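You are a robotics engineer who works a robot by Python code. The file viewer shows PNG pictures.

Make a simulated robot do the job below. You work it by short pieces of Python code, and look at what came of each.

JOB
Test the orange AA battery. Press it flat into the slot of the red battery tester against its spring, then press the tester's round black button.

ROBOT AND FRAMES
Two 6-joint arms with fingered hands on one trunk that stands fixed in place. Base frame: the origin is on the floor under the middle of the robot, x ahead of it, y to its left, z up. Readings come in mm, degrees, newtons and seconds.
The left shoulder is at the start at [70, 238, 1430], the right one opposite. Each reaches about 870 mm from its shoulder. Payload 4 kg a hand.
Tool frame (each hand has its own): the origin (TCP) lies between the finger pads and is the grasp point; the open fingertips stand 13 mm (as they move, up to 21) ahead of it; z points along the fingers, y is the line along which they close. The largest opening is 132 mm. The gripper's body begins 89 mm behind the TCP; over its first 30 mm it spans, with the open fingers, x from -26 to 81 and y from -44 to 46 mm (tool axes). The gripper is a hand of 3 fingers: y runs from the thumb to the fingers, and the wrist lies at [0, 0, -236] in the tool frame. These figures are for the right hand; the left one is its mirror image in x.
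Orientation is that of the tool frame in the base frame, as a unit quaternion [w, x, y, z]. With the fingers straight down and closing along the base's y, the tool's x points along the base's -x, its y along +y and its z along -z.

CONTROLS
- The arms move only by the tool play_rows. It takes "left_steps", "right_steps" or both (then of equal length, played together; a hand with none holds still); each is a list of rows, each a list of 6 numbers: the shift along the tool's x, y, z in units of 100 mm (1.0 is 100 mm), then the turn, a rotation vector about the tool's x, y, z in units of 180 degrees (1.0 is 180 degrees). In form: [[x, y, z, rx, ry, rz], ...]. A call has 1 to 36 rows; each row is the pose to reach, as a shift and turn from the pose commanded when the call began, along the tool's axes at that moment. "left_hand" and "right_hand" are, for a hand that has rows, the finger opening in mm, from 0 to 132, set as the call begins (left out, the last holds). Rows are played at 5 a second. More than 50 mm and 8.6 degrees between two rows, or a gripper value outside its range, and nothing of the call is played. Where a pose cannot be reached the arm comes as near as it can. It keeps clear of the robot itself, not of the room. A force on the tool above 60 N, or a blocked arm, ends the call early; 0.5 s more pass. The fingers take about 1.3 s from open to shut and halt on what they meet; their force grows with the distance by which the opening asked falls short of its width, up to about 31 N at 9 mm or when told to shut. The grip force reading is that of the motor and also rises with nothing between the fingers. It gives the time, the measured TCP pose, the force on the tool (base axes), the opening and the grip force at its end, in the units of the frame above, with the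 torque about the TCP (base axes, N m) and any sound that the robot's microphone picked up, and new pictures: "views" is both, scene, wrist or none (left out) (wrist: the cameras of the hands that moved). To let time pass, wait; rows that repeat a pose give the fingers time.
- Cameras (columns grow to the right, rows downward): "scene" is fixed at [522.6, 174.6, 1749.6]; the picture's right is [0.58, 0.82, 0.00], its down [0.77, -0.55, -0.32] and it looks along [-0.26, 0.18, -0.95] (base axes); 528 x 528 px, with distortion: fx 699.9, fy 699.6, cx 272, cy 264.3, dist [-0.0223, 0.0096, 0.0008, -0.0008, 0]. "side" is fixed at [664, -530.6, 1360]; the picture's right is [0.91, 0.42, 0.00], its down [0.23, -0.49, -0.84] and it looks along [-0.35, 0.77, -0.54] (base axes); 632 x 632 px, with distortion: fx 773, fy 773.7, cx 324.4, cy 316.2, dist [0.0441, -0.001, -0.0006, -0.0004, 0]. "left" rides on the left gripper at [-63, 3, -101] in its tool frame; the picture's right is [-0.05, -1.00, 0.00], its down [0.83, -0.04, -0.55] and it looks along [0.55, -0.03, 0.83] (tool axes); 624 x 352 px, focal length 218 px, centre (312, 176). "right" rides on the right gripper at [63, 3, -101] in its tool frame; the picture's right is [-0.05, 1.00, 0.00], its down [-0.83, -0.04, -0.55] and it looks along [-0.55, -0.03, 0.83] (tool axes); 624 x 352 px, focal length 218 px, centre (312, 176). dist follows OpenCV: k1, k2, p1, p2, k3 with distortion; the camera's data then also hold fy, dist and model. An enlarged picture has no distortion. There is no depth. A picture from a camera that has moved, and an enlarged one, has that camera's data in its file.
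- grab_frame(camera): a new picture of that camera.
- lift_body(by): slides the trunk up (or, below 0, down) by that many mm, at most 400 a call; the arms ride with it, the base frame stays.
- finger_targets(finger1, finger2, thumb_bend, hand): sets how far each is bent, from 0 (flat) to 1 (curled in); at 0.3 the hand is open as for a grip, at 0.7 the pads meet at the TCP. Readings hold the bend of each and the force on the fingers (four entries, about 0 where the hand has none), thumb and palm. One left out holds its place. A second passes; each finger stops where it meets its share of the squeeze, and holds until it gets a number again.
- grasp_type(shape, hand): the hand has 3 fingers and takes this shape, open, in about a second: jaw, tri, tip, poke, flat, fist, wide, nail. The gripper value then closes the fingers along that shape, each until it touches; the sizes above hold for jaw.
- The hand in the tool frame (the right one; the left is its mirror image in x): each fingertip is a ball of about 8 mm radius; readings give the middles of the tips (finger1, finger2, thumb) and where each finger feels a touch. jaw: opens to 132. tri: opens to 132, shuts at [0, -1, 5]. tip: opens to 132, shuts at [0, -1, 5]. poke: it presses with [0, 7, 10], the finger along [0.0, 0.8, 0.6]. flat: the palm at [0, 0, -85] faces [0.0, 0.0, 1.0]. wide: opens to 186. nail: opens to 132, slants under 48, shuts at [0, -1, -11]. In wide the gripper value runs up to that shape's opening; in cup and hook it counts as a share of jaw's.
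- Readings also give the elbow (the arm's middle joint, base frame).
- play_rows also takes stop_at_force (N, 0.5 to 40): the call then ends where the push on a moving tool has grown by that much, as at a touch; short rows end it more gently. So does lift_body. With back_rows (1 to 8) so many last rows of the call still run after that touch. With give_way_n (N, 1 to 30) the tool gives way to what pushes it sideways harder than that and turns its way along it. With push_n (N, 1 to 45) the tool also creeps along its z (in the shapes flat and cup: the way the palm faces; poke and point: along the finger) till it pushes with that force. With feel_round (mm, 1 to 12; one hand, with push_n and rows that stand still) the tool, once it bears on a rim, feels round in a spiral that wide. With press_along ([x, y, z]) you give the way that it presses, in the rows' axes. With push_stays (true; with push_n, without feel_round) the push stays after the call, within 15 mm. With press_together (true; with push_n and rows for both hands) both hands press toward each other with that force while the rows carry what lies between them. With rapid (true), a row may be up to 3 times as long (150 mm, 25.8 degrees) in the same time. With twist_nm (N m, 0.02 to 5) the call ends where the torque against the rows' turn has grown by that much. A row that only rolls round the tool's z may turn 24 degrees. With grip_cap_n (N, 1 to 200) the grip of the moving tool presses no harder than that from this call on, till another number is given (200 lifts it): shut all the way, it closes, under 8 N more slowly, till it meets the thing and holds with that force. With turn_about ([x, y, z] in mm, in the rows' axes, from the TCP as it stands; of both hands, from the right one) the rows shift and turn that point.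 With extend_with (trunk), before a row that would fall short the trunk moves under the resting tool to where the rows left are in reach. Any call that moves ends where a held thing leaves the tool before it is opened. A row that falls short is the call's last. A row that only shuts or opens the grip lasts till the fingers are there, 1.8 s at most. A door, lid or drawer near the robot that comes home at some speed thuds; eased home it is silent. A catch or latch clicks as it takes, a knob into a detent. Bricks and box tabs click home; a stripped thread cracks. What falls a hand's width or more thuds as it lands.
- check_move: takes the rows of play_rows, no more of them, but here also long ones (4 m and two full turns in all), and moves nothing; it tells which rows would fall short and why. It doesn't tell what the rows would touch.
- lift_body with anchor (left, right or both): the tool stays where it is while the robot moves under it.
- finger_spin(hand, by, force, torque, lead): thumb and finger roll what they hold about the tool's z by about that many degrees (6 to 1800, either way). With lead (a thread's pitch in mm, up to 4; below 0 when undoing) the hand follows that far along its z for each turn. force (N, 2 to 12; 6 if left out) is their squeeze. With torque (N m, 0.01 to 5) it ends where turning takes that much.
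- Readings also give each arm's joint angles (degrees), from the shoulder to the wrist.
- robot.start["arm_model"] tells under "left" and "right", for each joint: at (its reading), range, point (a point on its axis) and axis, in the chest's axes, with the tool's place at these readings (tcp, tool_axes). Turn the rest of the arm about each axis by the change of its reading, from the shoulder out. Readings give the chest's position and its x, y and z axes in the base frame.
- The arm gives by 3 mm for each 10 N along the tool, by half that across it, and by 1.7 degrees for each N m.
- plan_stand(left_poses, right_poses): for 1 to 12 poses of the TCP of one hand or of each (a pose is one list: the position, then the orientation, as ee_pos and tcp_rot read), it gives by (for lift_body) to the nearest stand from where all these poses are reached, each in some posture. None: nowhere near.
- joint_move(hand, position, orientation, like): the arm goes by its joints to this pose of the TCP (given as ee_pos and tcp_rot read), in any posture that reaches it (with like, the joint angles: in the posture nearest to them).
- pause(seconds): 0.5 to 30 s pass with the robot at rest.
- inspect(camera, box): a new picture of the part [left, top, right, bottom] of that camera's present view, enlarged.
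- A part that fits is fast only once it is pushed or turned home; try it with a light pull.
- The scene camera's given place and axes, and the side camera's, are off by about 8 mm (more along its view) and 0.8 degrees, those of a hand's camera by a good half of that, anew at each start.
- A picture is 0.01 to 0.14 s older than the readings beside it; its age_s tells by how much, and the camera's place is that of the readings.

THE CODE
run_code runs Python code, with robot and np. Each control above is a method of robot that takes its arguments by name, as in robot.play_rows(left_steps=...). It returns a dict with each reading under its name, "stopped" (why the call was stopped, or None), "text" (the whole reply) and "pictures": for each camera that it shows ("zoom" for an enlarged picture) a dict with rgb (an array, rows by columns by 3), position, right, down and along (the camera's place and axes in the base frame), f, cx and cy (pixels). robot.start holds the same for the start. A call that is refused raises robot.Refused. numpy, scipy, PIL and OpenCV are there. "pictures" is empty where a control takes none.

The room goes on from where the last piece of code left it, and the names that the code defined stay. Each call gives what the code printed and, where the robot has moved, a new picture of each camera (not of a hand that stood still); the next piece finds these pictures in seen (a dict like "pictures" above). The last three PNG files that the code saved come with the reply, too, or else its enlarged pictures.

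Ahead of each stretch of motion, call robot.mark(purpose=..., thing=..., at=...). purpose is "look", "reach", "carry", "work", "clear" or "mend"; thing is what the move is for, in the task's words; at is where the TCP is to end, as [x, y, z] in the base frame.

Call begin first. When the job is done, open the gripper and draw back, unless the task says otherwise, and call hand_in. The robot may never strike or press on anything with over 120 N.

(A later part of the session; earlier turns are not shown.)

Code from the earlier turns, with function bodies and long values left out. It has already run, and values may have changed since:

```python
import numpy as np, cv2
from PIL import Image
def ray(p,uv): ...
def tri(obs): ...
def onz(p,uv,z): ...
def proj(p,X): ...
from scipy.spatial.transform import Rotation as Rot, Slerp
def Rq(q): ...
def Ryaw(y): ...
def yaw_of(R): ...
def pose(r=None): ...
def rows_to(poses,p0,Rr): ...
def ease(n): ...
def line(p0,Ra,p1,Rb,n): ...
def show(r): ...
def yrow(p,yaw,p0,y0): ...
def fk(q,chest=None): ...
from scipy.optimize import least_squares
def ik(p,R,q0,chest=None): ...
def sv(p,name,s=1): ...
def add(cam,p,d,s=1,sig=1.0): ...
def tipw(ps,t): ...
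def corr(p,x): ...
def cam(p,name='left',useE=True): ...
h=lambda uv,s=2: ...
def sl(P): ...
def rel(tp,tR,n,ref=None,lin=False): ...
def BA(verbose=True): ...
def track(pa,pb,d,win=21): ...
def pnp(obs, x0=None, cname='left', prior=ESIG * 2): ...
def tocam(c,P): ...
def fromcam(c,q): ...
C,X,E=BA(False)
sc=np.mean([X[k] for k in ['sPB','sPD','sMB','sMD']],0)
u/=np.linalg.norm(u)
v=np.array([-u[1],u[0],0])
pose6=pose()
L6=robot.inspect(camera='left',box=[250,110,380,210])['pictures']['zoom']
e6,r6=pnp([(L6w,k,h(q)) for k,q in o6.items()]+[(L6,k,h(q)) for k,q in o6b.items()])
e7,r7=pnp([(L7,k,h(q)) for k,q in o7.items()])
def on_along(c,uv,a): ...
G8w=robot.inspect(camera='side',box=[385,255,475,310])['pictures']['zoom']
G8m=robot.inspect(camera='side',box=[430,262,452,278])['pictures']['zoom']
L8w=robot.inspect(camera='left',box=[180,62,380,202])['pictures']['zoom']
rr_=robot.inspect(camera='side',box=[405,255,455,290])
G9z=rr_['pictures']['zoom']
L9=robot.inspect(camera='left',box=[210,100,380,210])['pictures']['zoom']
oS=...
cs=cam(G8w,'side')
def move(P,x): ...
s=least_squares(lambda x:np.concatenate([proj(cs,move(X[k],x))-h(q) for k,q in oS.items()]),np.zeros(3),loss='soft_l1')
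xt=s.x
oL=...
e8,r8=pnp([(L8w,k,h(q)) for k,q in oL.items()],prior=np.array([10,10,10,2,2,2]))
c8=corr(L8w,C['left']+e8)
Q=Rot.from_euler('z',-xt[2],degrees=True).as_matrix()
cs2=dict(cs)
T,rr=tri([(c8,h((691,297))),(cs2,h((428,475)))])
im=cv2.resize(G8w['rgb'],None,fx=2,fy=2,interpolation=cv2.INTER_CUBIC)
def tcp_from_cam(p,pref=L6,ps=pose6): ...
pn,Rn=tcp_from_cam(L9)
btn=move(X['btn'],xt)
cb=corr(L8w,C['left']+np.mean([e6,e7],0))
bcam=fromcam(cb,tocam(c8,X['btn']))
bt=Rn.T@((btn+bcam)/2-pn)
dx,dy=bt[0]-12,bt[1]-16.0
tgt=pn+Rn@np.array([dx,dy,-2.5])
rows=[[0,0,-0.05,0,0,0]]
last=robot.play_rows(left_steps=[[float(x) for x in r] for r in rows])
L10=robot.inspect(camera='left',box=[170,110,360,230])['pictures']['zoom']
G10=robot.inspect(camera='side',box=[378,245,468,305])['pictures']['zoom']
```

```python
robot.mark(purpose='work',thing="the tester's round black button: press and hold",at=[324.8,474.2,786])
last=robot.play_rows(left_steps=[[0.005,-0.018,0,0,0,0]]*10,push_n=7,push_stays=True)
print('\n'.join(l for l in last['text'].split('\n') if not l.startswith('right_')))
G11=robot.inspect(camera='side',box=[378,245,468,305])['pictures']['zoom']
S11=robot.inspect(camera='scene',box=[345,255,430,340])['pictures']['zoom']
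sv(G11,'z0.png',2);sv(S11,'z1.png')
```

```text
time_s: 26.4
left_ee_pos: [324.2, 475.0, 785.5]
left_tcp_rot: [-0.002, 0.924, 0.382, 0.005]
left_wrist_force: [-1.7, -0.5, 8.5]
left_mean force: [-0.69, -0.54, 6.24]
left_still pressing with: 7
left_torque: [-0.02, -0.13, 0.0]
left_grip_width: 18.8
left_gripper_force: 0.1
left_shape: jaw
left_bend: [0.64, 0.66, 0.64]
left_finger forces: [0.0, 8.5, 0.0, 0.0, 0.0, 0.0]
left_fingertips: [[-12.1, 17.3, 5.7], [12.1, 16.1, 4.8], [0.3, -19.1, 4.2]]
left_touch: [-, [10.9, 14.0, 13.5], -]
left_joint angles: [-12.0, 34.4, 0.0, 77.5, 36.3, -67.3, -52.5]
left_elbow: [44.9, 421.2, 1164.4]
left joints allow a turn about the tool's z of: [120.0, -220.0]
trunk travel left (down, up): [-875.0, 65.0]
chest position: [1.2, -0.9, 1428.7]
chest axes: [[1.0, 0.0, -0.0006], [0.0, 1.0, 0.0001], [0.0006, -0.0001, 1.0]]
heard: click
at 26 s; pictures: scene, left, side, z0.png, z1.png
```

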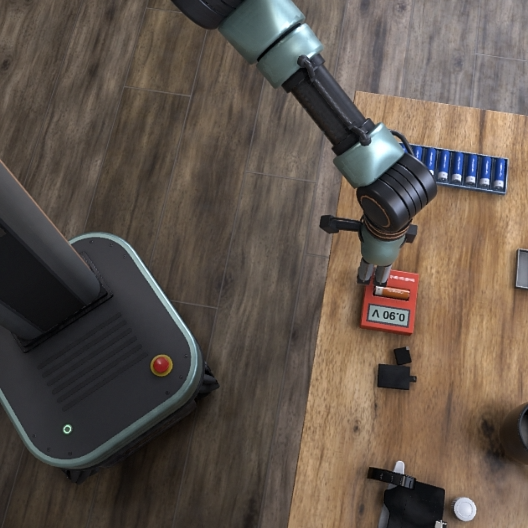

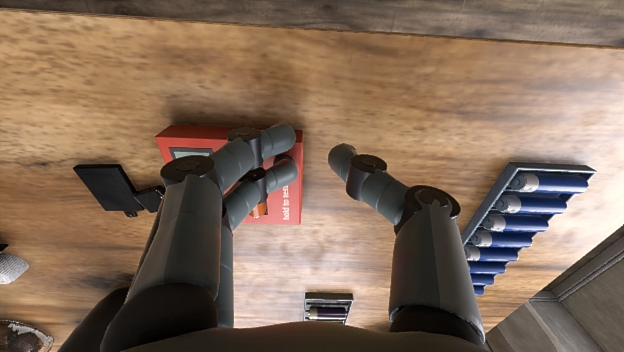

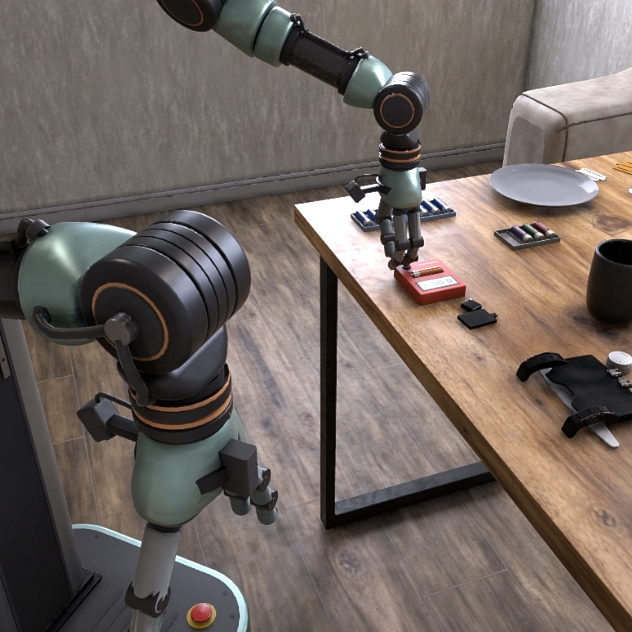

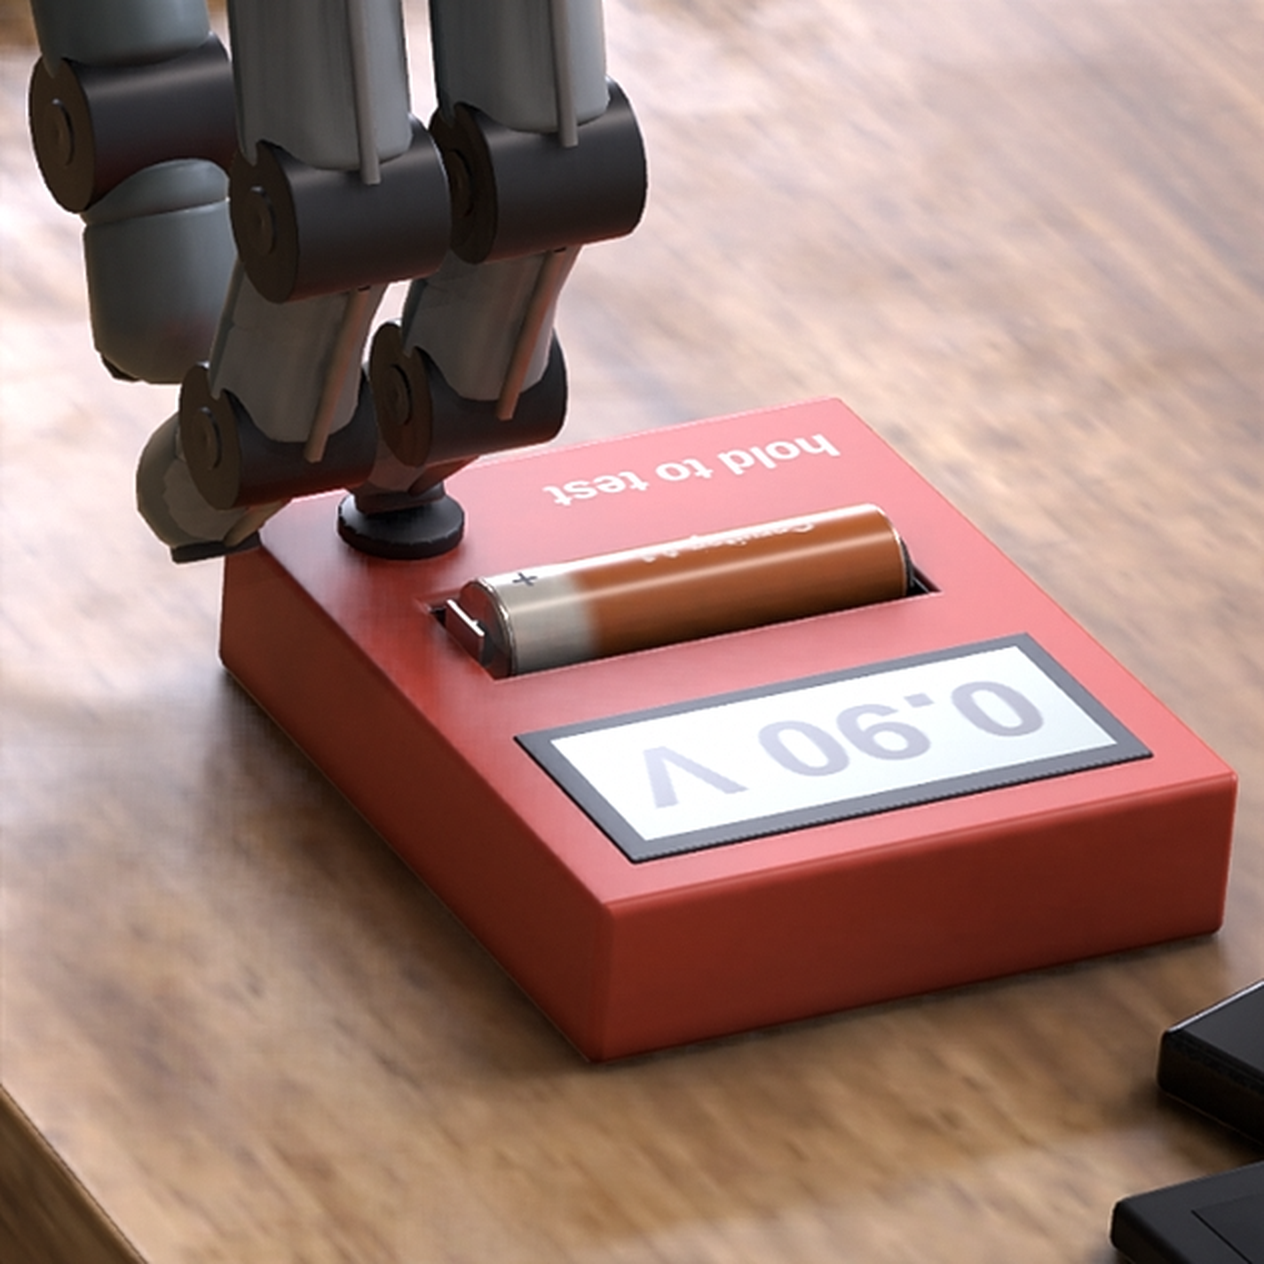

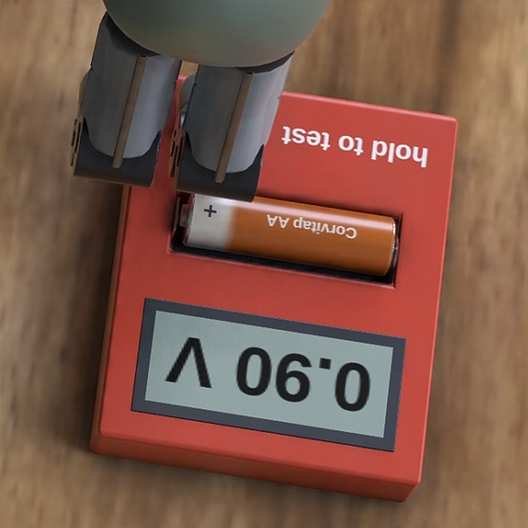

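```python
robot.mark(purpose='clear',thing='battery tester',at=[305,450,910])
last=robot.play_rows(left_steps=[[0,0,-0.08,0,0,0],[0,0,-0.22,0,0,0],[0,0,-0.36,0,0,0]])
print(last['stopped'],last['left_ee_pos'],last.get('heard'))
p0,Rr=pose()
last=robot.play_rows(left_steps=rel([305,450,910],Rr,6),left_hand=132)
show(last)
G12=robot.inspect(camera='side',box=[378,245,498,335])['pictures']['zoom']
S12=robot.inspect(camera='scene',box=[345,255,430,340])['pictures']['zoom']
sv(G12,'z0.png',2);sv(S12,'z1.png')
```

```text
None [324.6, 476.1, 820.6] None
stopped None
time_s 29.3
left_ee_pos [304.5, 448.6, 909.5]
left_tcp_rot [-0.002, 0.924, 0.383, 0.002]
left_wrist_force [0.0, -0.7, 0.3]
left_torque [-0.02, -0.01, 0.02]
left_grip_width 130.4
left_gripper_force 0.0
left_bend [0.3, 0.3, 0.31]
left_finger forces [0.0, 0.0, 0.0, 0.0, 0.0, 0.0]
left_fingertips [[-11.7, 74.4, 5.1], [11.7, 74.0, 5.3], [-0.1, -75.4, 3.5]]
left_joint angles [-28.5, 56.7, 0.0, 108.3, 50.0, -72.4, -28.8]
at 29 s; pictures: scene, left, side, z0.png, z1.png
```

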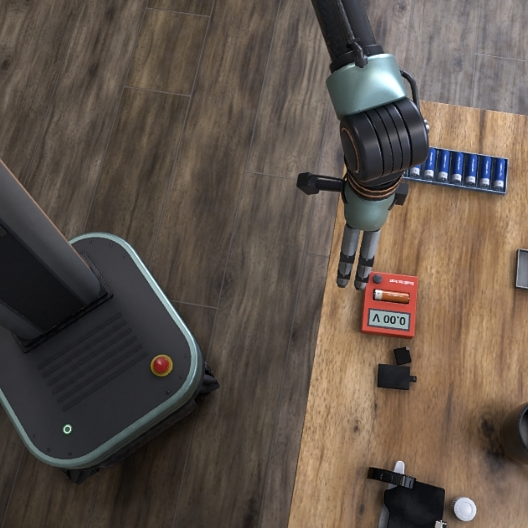

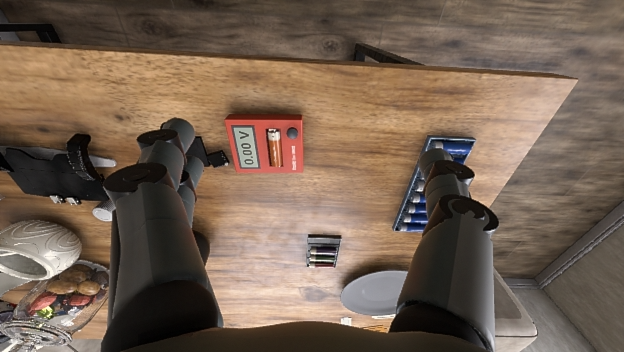

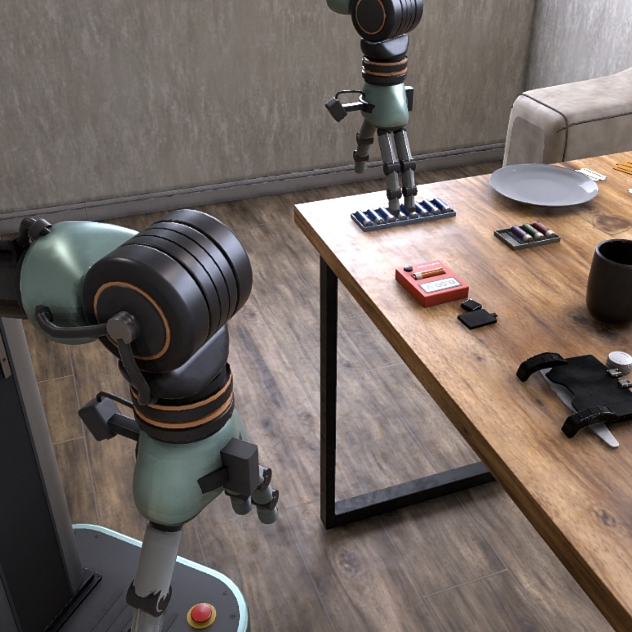

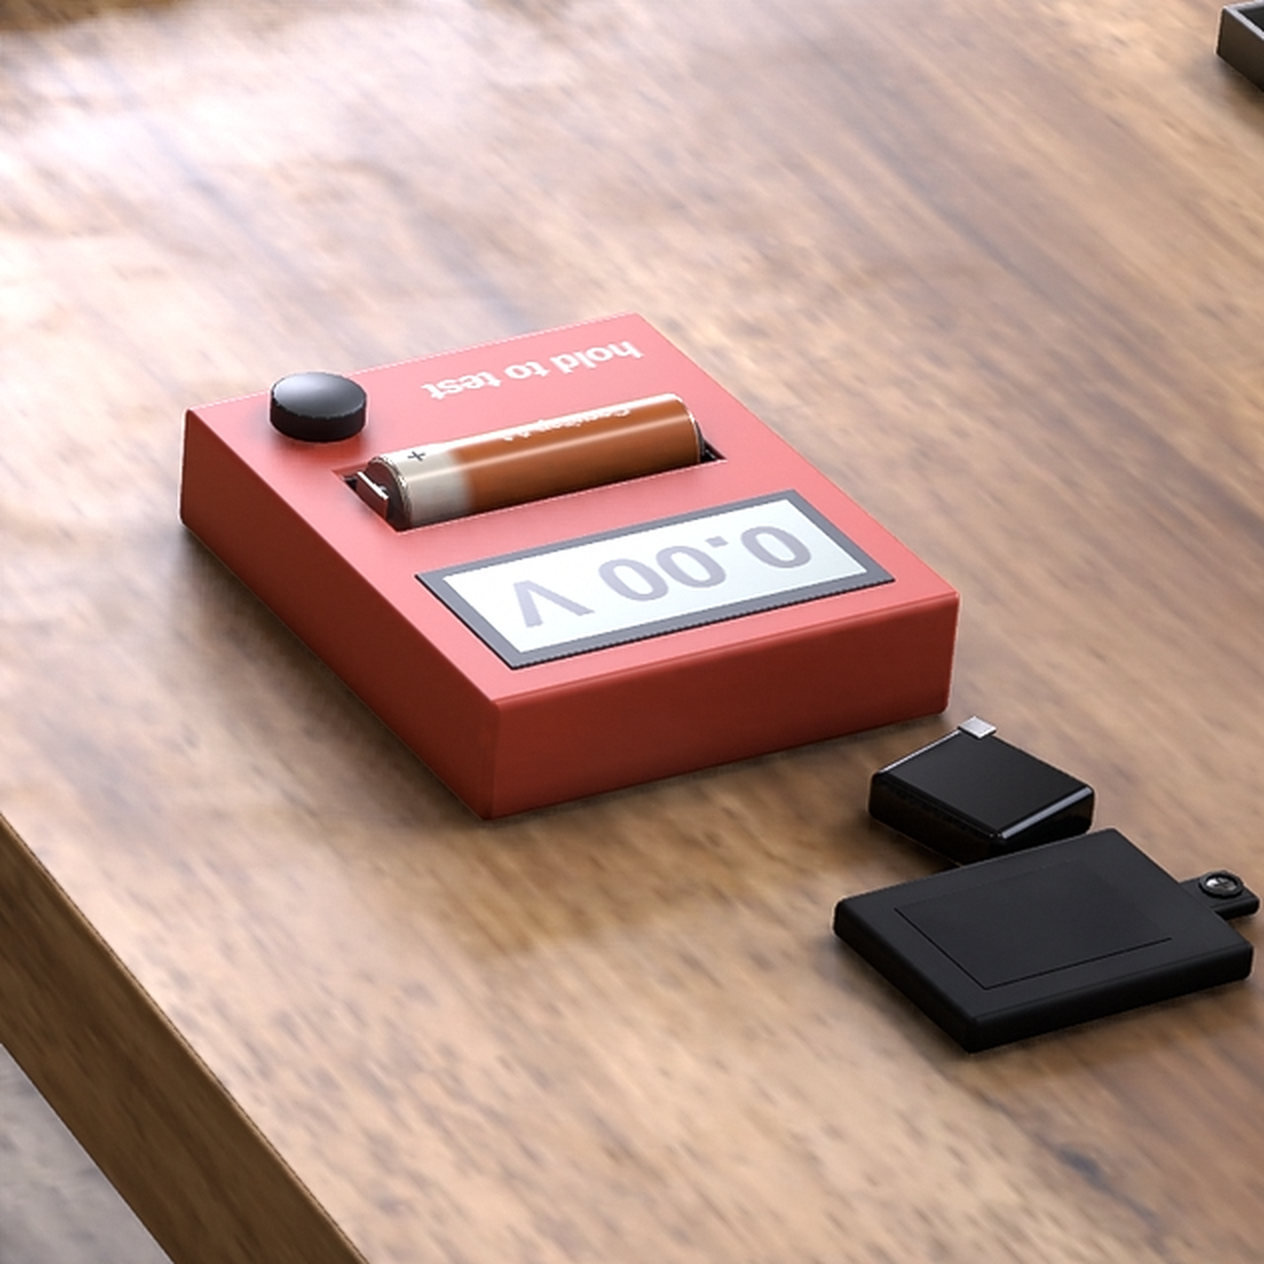

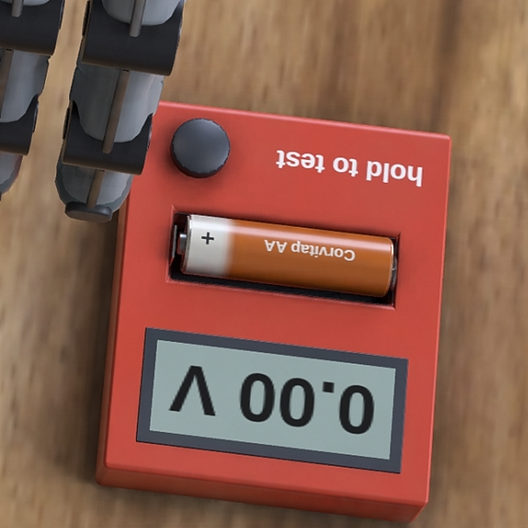

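```python
oS={'dP':(414,575),'dD':(513,670),'dM':(794,489),'dC':(894,580),'sPB':(331,472),'sPD':(397,533),'sMD':(727,459),'btn':(319,394),'A':(188,410),'B':(636,314)}
cs=cam(G12,'side')
s=least_squares(lambda x:np.concatenate([proj(cs,move(X[k],x))-h(q) for k,q in oS.items()]),np.zeros(3),loss='soft_l1');x2=s.x
print('from start',np.round(x2,1),'since press',np.round(x2-xt,1))
im=cv2.resize(G12['rgb'],None,fx=2,fy=2,interpolation=cv2.INTER_CUBIC)
for a_ in (-23.2,24.8):
    for th in np.linspace(0,2*np.pi,30):
        P=move(sc+u*a_+v*(0.5+7.05*np.cos(th))+np.array([0,0,-1.7+7.05*np.sin(th)]),x2)
        cv2.circle(im,tuple(int(round(t)) for t in proj(cs,P)*2+.5),1,(0,255,0),-1)
Image.fromarray(im[360:580,300:760]).resize((1150,550),Image.LANCZOS).save('z0.png')
```

```text
from start [ 1.2 -0.7  2.5] since press [ 4.3 -4.   2.1]
at 29 s; pictures: z0.png
```

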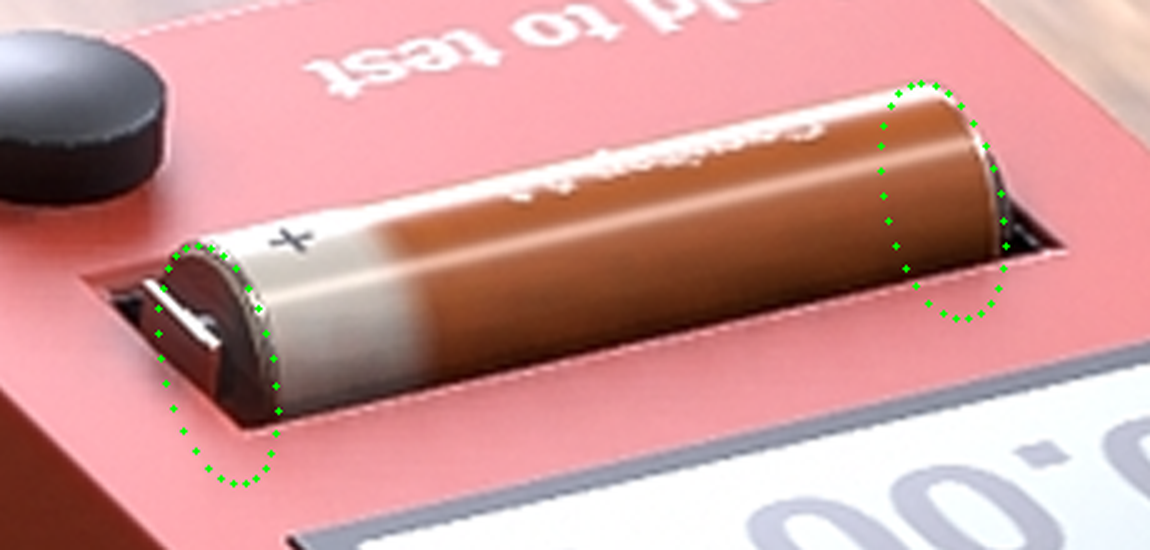

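Request:
hand_in()

```text
Handed in.
```

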